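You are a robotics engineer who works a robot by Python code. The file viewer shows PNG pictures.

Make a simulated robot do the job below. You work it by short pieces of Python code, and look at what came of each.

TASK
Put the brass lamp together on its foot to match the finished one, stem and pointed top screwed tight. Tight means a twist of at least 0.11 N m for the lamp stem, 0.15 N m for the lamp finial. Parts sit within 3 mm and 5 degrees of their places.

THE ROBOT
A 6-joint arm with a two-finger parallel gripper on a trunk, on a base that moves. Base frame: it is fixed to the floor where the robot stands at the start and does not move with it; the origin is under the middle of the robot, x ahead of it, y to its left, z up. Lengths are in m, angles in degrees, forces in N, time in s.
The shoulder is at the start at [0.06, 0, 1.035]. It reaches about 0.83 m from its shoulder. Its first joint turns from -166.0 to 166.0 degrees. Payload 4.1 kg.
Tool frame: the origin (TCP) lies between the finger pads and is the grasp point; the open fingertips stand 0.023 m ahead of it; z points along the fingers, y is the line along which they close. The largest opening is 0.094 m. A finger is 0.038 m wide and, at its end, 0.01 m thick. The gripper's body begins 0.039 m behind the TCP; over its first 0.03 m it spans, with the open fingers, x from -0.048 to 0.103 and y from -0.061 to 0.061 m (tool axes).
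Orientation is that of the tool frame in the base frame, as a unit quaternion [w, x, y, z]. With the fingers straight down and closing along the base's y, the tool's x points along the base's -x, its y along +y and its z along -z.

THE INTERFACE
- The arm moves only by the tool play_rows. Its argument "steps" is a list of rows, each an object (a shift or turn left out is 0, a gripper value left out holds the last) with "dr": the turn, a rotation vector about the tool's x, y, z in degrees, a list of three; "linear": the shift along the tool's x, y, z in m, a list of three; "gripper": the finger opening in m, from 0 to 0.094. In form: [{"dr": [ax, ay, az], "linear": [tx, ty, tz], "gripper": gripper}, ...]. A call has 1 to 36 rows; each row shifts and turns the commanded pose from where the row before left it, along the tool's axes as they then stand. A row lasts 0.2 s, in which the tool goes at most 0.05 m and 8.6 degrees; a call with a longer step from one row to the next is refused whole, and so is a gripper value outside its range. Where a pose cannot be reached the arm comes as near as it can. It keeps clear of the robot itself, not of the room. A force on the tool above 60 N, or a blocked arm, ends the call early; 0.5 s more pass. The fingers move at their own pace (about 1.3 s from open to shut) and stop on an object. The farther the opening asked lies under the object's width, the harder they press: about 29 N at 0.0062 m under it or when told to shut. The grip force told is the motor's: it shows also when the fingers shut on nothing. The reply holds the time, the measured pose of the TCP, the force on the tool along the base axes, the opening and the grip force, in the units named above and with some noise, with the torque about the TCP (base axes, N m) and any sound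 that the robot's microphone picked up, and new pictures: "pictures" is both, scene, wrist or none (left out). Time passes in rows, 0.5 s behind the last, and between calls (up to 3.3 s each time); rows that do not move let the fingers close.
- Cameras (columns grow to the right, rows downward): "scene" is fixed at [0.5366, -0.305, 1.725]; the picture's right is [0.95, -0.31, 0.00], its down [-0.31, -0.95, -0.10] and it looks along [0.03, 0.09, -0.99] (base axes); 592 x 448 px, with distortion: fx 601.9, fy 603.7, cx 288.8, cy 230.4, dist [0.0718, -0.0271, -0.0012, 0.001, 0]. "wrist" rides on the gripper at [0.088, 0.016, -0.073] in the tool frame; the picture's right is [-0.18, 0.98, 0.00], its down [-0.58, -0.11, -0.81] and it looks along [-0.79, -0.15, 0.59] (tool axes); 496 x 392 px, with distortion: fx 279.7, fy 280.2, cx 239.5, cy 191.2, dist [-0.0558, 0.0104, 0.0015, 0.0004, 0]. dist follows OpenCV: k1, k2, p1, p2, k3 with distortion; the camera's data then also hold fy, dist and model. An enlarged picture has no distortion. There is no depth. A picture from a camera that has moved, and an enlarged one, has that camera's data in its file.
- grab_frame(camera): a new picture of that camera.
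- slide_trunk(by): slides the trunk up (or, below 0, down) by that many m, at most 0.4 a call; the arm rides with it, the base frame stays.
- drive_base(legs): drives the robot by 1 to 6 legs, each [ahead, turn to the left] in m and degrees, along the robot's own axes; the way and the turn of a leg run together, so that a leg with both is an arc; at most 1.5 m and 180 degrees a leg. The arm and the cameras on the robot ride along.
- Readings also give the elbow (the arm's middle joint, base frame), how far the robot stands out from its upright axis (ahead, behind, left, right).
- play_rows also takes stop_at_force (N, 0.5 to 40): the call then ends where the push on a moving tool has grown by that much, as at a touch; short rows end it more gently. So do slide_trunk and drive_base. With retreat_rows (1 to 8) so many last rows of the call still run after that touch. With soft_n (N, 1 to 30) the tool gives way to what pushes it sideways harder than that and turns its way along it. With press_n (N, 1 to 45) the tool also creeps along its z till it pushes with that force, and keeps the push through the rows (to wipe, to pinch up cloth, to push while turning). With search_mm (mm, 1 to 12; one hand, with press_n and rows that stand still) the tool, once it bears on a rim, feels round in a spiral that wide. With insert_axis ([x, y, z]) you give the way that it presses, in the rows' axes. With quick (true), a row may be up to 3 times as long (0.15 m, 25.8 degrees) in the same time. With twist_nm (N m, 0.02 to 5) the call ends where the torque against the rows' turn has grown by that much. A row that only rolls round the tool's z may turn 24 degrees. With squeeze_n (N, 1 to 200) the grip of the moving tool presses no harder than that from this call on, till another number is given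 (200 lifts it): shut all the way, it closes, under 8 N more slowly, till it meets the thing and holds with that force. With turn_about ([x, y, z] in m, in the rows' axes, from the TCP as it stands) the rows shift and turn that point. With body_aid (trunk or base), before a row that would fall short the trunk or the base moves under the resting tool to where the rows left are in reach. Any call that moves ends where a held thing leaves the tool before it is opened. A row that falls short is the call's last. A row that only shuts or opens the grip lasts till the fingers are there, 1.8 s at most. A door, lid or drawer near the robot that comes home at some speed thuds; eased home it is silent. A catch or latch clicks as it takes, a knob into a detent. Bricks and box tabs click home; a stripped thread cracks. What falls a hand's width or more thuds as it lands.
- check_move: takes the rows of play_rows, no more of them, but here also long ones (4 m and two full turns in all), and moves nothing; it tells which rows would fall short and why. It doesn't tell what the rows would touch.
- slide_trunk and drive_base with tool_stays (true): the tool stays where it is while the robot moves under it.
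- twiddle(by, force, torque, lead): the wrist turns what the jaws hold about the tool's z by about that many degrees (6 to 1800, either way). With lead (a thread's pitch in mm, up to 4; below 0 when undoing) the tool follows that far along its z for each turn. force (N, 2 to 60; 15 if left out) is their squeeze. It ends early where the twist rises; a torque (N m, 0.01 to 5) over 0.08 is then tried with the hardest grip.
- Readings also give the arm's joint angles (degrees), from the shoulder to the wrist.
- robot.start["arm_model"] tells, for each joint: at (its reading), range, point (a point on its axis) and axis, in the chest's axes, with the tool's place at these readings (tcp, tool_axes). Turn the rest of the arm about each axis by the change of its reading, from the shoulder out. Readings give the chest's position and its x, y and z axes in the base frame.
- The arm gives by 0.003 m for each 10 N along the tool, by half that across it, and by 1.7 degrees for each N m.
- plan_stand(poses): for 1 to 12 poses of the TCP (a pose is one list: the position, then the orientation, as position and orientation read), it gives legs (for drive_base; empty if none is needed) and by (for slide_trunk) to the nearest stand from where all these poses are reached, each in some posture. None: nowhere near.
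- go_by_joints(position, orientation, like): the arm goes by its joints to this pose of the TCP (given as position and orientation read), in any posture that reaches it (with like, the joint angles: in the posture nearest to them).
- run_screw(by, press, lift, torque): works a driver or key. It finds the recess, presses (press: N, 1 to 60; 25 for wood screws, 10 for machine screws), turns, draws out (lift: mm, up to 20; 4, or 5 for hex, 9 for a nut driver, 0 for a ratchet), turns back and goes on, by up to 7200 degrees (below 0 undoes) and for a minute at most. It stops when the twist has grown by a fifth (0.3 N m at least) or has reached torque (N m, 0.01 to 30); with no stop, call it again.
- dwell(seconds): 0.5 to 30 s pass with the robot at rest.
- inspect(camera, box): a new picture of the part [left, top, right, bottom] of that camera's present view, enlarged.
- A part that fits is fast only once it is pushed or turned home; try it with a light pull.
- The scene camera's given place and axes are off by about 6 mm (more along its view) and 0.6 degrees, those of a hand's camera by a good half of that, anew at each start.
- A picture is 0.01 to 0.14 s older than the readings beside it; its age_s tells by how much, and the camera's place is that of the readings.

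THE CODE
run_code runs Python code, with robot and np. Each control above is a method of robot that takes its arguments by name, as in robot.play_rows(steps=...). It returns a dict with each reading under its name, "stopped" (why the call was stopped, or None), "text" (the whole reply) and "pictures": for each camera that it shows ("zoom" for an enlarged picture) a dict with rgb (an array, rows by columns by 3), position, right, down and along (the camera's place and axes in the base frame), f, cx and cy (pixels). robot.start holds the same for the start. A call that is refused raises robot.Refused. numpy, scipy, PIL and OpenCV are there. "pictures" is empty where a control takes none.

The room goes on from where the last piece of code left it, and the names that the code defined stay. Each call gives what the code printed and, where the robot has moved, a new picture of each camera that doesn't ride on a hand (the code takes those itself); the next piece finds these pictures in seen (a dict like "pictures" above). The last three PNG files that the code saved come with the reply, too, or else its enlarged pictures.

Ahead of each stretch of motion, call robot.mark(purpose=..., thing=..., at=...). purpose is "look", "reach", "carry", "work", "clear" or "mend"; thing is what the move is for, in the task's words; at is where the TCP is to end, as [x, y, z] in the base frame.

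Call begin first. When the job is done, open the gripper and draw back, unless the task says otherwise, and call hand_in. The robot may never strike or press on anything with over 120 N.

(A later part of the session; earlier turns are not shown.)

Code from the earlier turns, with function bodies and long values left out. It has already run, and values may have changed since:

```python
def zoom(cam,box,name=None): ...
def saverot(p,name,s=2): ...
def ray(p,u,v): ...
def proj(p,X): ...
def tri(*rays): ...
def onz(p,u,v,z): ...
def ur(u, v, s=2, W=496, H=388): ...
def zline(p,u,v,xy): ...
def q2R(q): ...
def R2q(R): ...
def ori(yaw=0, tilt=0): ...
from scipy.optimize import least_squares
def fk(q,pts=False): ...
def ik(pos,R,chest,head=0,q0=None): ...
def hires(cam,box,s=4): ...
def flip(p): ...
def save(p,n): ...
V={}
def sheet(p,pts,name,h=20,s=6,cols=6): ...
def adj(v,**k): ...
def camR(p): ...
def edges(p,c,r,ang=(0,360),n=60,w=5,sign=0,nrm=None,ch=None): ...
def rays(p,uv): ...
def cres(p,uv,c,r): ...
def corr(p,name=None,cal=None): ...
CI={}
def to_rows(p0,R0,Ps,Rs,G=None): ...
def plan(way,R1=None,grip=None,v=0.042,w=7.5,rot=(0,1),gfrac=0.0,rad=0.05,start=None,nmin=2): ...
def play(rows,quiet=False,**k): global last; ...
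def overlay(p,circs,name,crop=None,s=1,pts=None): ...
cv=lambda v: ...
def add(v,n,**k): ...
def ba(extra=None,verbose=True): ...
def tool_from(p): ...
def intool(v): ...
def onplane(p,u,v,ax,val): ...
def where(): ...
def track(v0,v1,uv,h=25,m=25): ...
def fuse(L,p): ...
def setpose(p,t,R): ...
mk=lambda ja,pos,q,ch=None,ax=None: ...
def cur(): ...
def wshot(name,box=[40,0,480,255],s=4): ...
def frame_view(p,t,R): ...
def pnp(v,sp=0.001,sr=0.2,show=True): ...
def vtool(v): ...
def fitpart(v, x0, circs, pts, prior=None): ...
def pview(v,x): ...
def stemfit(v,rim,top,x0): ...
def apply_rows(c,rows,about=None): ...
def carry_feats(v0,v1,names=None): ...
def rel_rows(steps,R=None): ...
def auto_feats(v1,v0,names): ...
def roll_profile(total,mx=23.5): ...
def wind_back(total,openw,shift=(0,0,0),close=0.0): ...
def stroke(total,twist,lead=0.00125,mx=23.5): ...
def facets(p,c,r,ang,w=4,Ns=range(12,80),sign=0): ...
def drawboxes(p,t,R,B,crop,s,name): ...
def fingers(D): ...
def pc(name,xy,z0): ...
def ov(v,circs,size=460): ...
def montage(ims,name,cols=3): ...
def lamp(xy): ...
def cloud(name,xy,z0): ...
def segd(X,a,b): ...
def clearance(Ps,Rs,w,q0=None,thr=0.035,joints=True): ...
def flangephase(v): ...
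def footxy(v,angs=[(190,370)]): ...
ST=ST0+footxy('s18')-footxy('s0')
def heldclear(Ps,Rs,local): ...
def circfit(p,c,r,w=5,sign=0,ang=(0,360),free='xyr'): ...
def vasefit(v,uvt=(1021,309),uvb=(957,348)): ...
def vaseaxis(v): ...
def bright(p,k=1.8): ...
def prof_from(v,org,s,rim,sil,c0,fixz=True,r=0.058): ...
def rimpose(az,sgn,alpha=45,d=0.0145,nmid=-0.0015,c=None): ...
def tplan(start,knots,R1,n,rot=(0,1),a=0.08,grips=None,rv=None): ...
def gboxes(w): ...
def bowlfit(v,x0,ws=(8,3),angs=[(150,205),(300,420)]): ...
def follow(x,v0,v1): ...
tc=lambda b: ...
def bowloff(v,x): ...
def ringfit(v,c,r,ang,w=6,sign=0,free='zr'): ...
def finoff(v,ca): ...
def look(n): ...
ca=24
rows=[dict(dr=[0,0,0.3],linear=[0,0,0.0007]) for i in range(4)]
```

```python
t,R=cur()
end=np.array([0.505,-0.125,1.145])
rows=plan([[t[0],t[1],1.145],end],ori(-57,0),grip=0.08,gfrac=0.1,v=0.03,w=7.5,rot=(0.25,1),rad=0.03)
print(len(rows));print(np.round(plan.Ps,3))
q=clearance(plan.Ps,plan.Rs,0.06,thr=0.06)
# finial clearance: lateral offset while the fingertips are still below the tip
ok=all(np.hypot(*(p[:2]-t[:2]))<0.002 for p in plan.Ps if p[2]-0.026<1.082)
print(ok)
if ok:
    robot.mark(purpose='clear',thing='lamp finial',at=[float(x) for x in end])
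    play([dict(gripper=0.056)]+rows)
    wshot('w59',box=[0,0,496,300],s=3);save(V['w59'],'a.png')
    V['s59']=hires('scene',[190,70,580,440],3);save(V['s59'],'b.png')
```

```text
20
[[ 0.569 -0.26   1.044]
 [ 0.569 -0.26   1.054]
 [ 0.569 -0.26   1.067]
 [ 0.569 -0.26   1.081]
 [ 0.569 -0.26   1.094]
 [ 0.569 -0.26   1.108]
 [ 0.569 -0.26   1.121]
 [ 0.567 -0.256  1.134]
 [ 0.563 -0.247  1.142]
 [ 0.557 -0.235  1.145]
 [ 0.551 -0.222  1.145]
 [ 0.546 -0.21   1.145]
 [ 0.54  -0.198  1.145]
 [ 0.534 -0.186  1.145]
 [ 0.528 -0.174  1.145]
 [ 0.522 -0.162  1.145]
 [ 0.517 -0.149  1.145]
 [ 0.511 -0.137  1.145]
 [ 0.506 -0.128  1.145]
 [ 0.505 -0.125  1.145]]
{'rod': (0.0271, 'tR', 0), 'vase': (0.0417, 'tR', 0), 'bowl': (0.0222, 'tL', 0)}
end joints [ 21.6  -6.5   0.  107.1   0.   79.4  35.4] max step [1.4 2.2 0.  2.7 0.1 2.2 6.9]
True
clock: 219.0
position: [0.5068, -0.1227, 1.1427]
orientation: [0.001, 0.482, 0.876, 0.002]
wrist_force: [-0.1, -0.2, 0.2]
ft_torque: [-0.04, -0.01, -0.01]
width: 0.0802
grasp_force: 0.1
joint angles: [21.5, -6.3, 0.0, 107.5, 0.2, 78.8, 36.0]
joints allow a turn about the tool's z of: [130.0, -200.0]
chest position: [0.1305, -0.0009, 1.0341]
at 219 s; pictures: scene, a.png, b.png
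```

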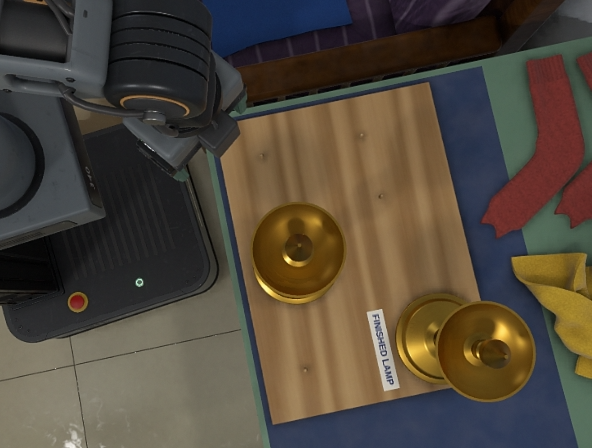

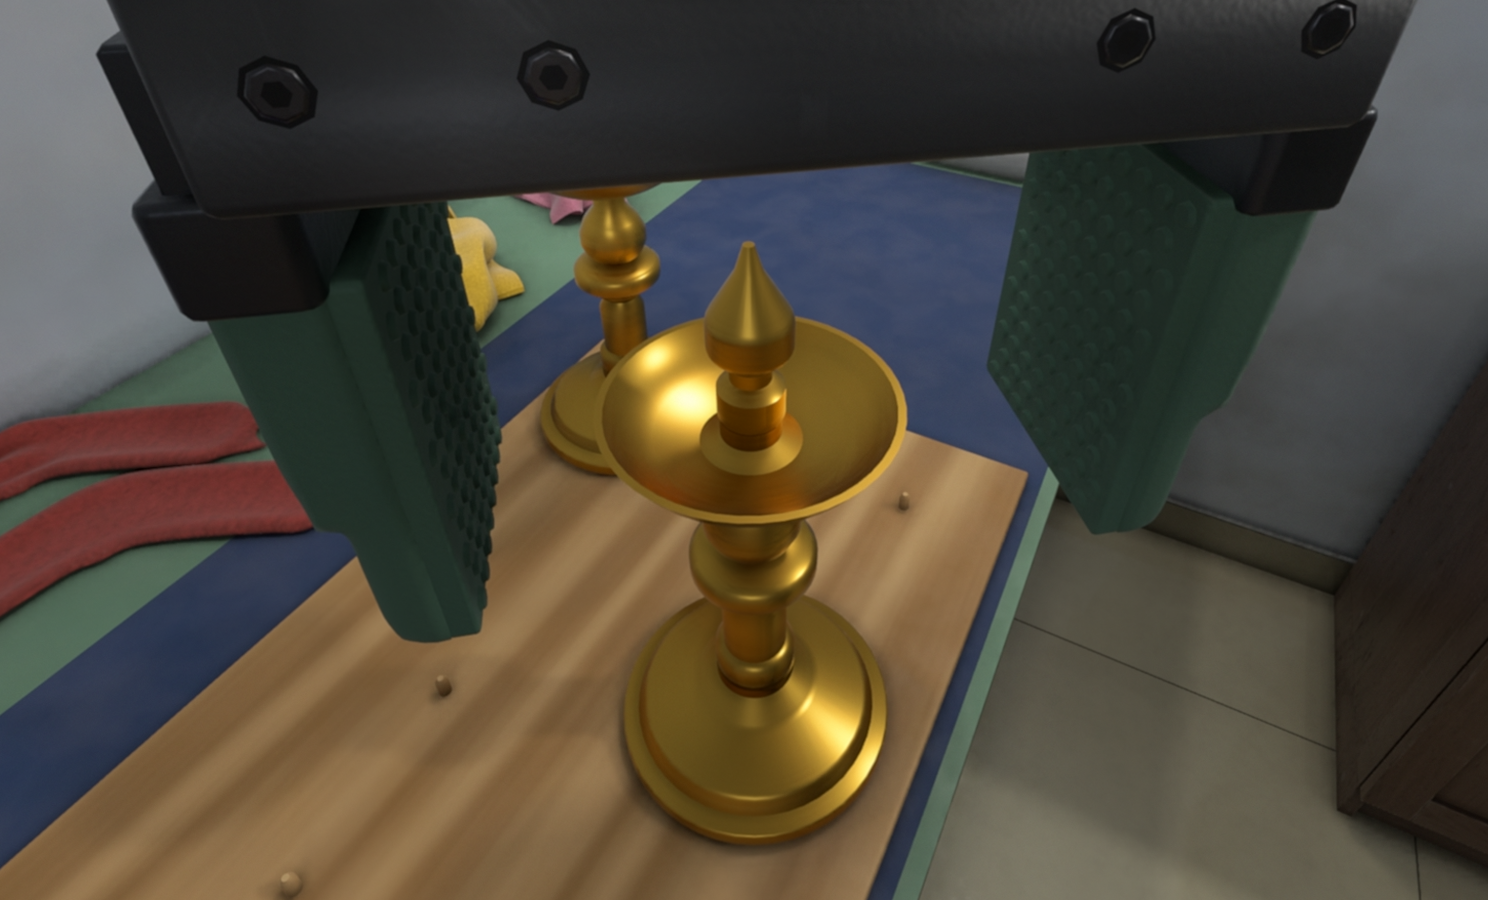

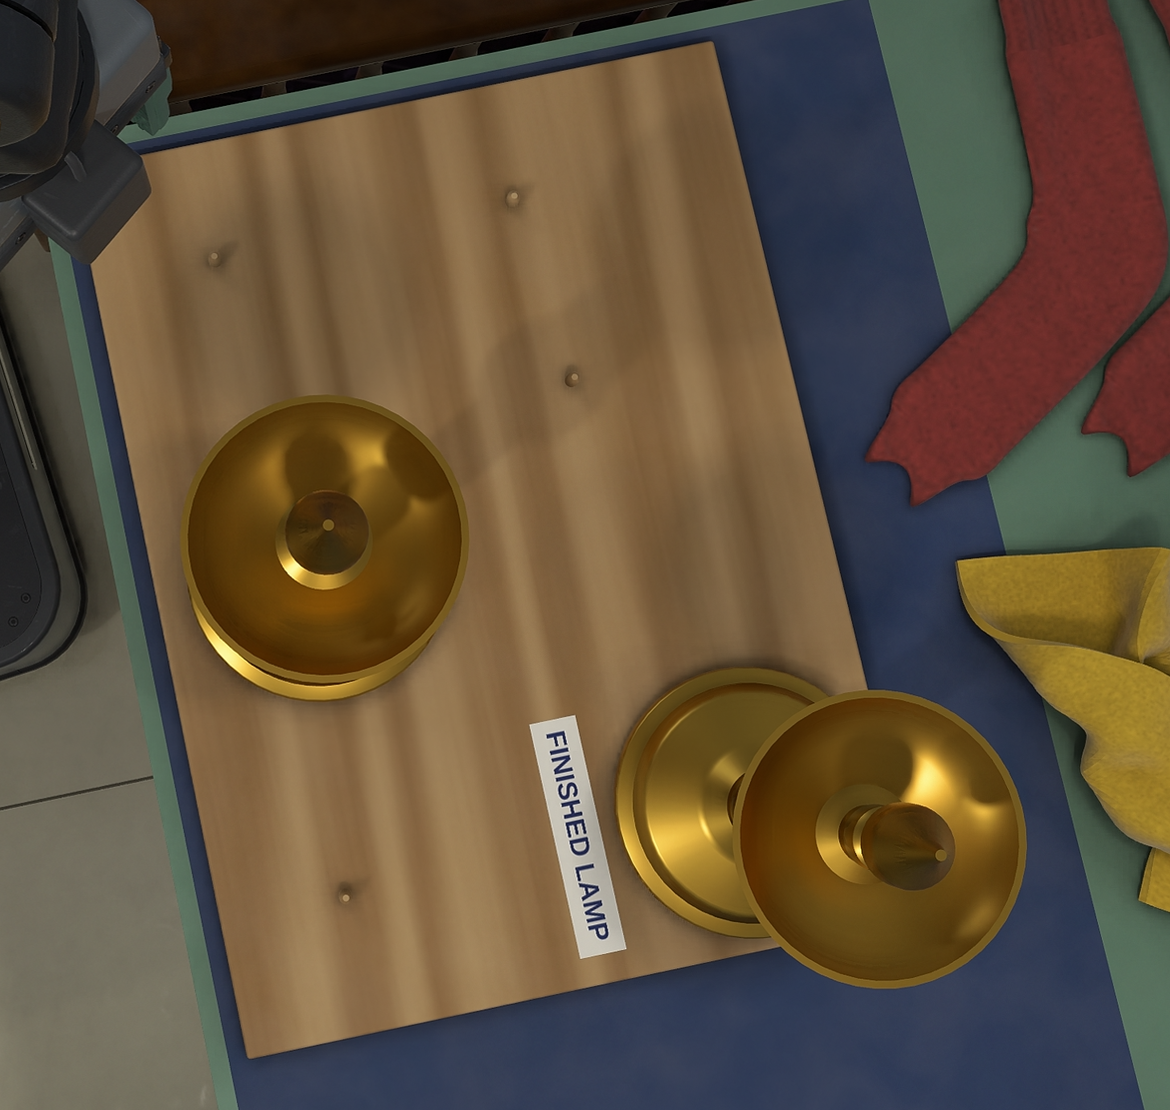

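```python
w=cv('w59');s=cv('s59')
def on_axis(p,uv,xy):
    d=rays(p,np.array([uv],float))[0];o=p['position']
    k=np.dot(np.array(xy)-o[:2],d[:2])/np.dot(d[:2],d[:2]);X=o+k*d;return X
def at_z(p,uv,z):
    d=rays(p,np.array([uv],float))[0];return p['position']+d*(z-p['position'][2])/d[2]
tipw=on_axis(w,(748,244),ST);print('our tip (wrist)',tipw)
print('our tip xy (scene)',at_z(s,(328,525),tipw[2]),'foot',footxy('s59',[(190,300)]))
m0=at_z(s,(752,803),0.7995)
e=edges(s,np.r_[m0[:2],0.7995],0.06,ang=(40,250),n=200,w=6,sign=1)
mf=least_squares(lambda x:cres(s,e,np.r_[x,0.7995],0.06),m0[:2],loss='cauchy',x_scale=1e-3).x
print('model foot',mf,'model tip',on_axis(s,(941,855),mf))
from PIL import Image
A=robot.start['pictures']['scene']['rgb'];B=robot.grab_frame(camera='scene')['pictures']['scene']['rgb']
Image.fromarray(np.concatenate([A,B],1)).resize((1776,672)).save('b.png')
wshot('w60',box=[180,105,330,335],s=6);save(V['w60'],'a.png')
```

```text
our tip (wrist) [ 0.5678 -0.2604  1.0702]
our tip xy (scene) [ 0.5681 -0.2606  1.0702] foot [ 0.568  -0.2599]
model foot [ 0.7393 -0.4406] model tip [ 0.7391 -0.4408  1.0703]
at 219 s; pictures: b.png, a.png
```

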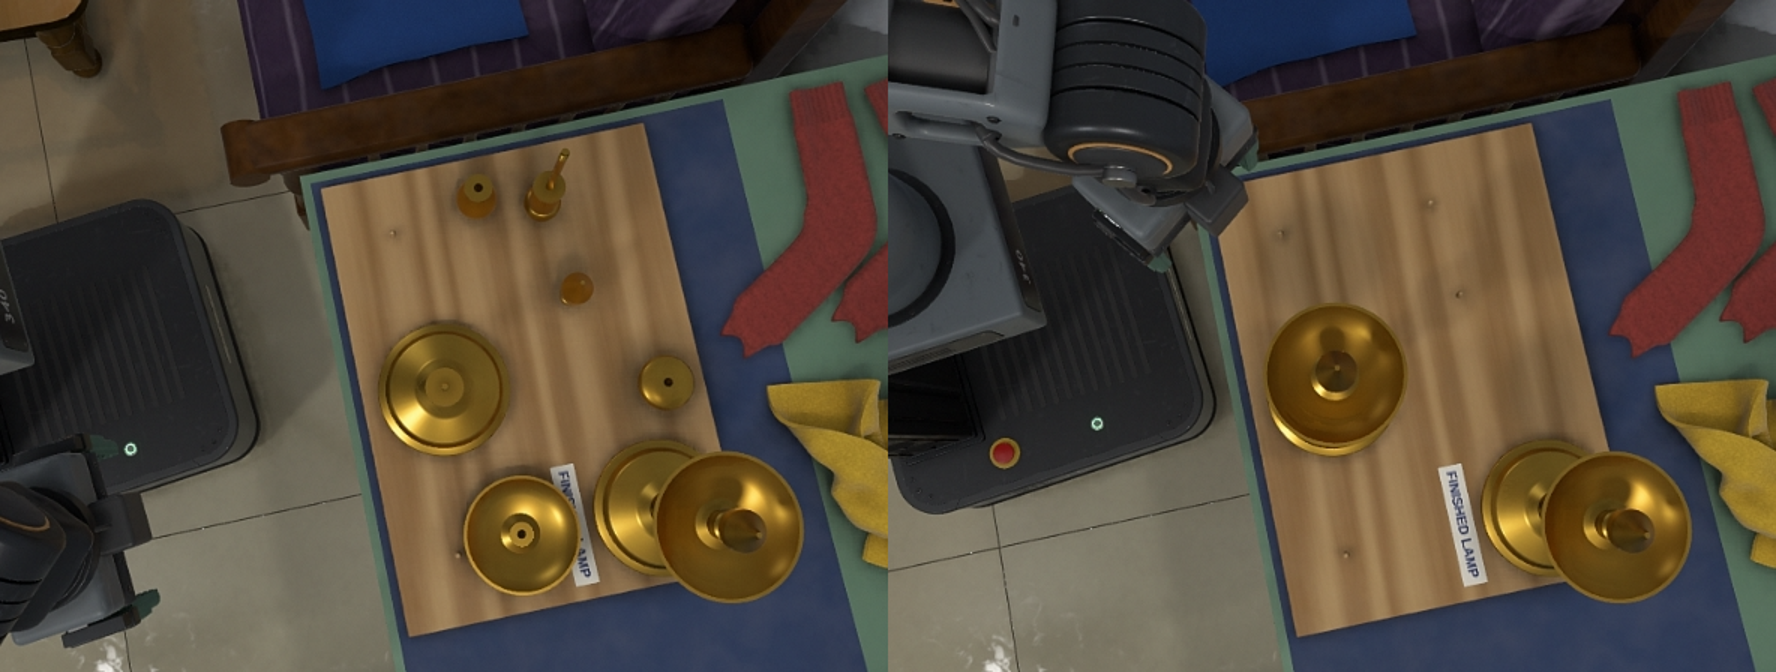

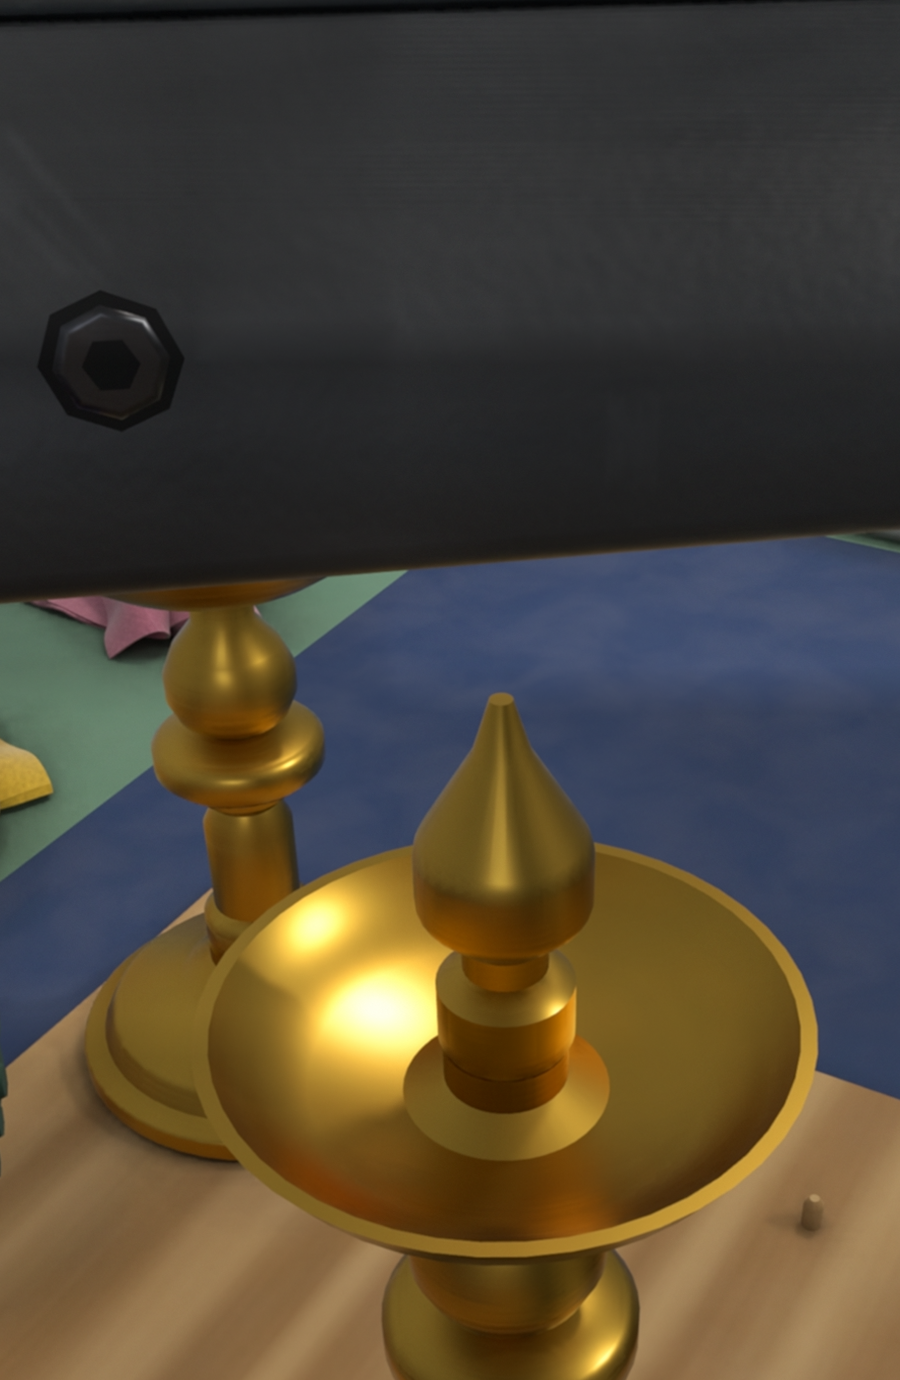

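Request:
hand_in()

```text
Handed in.
```

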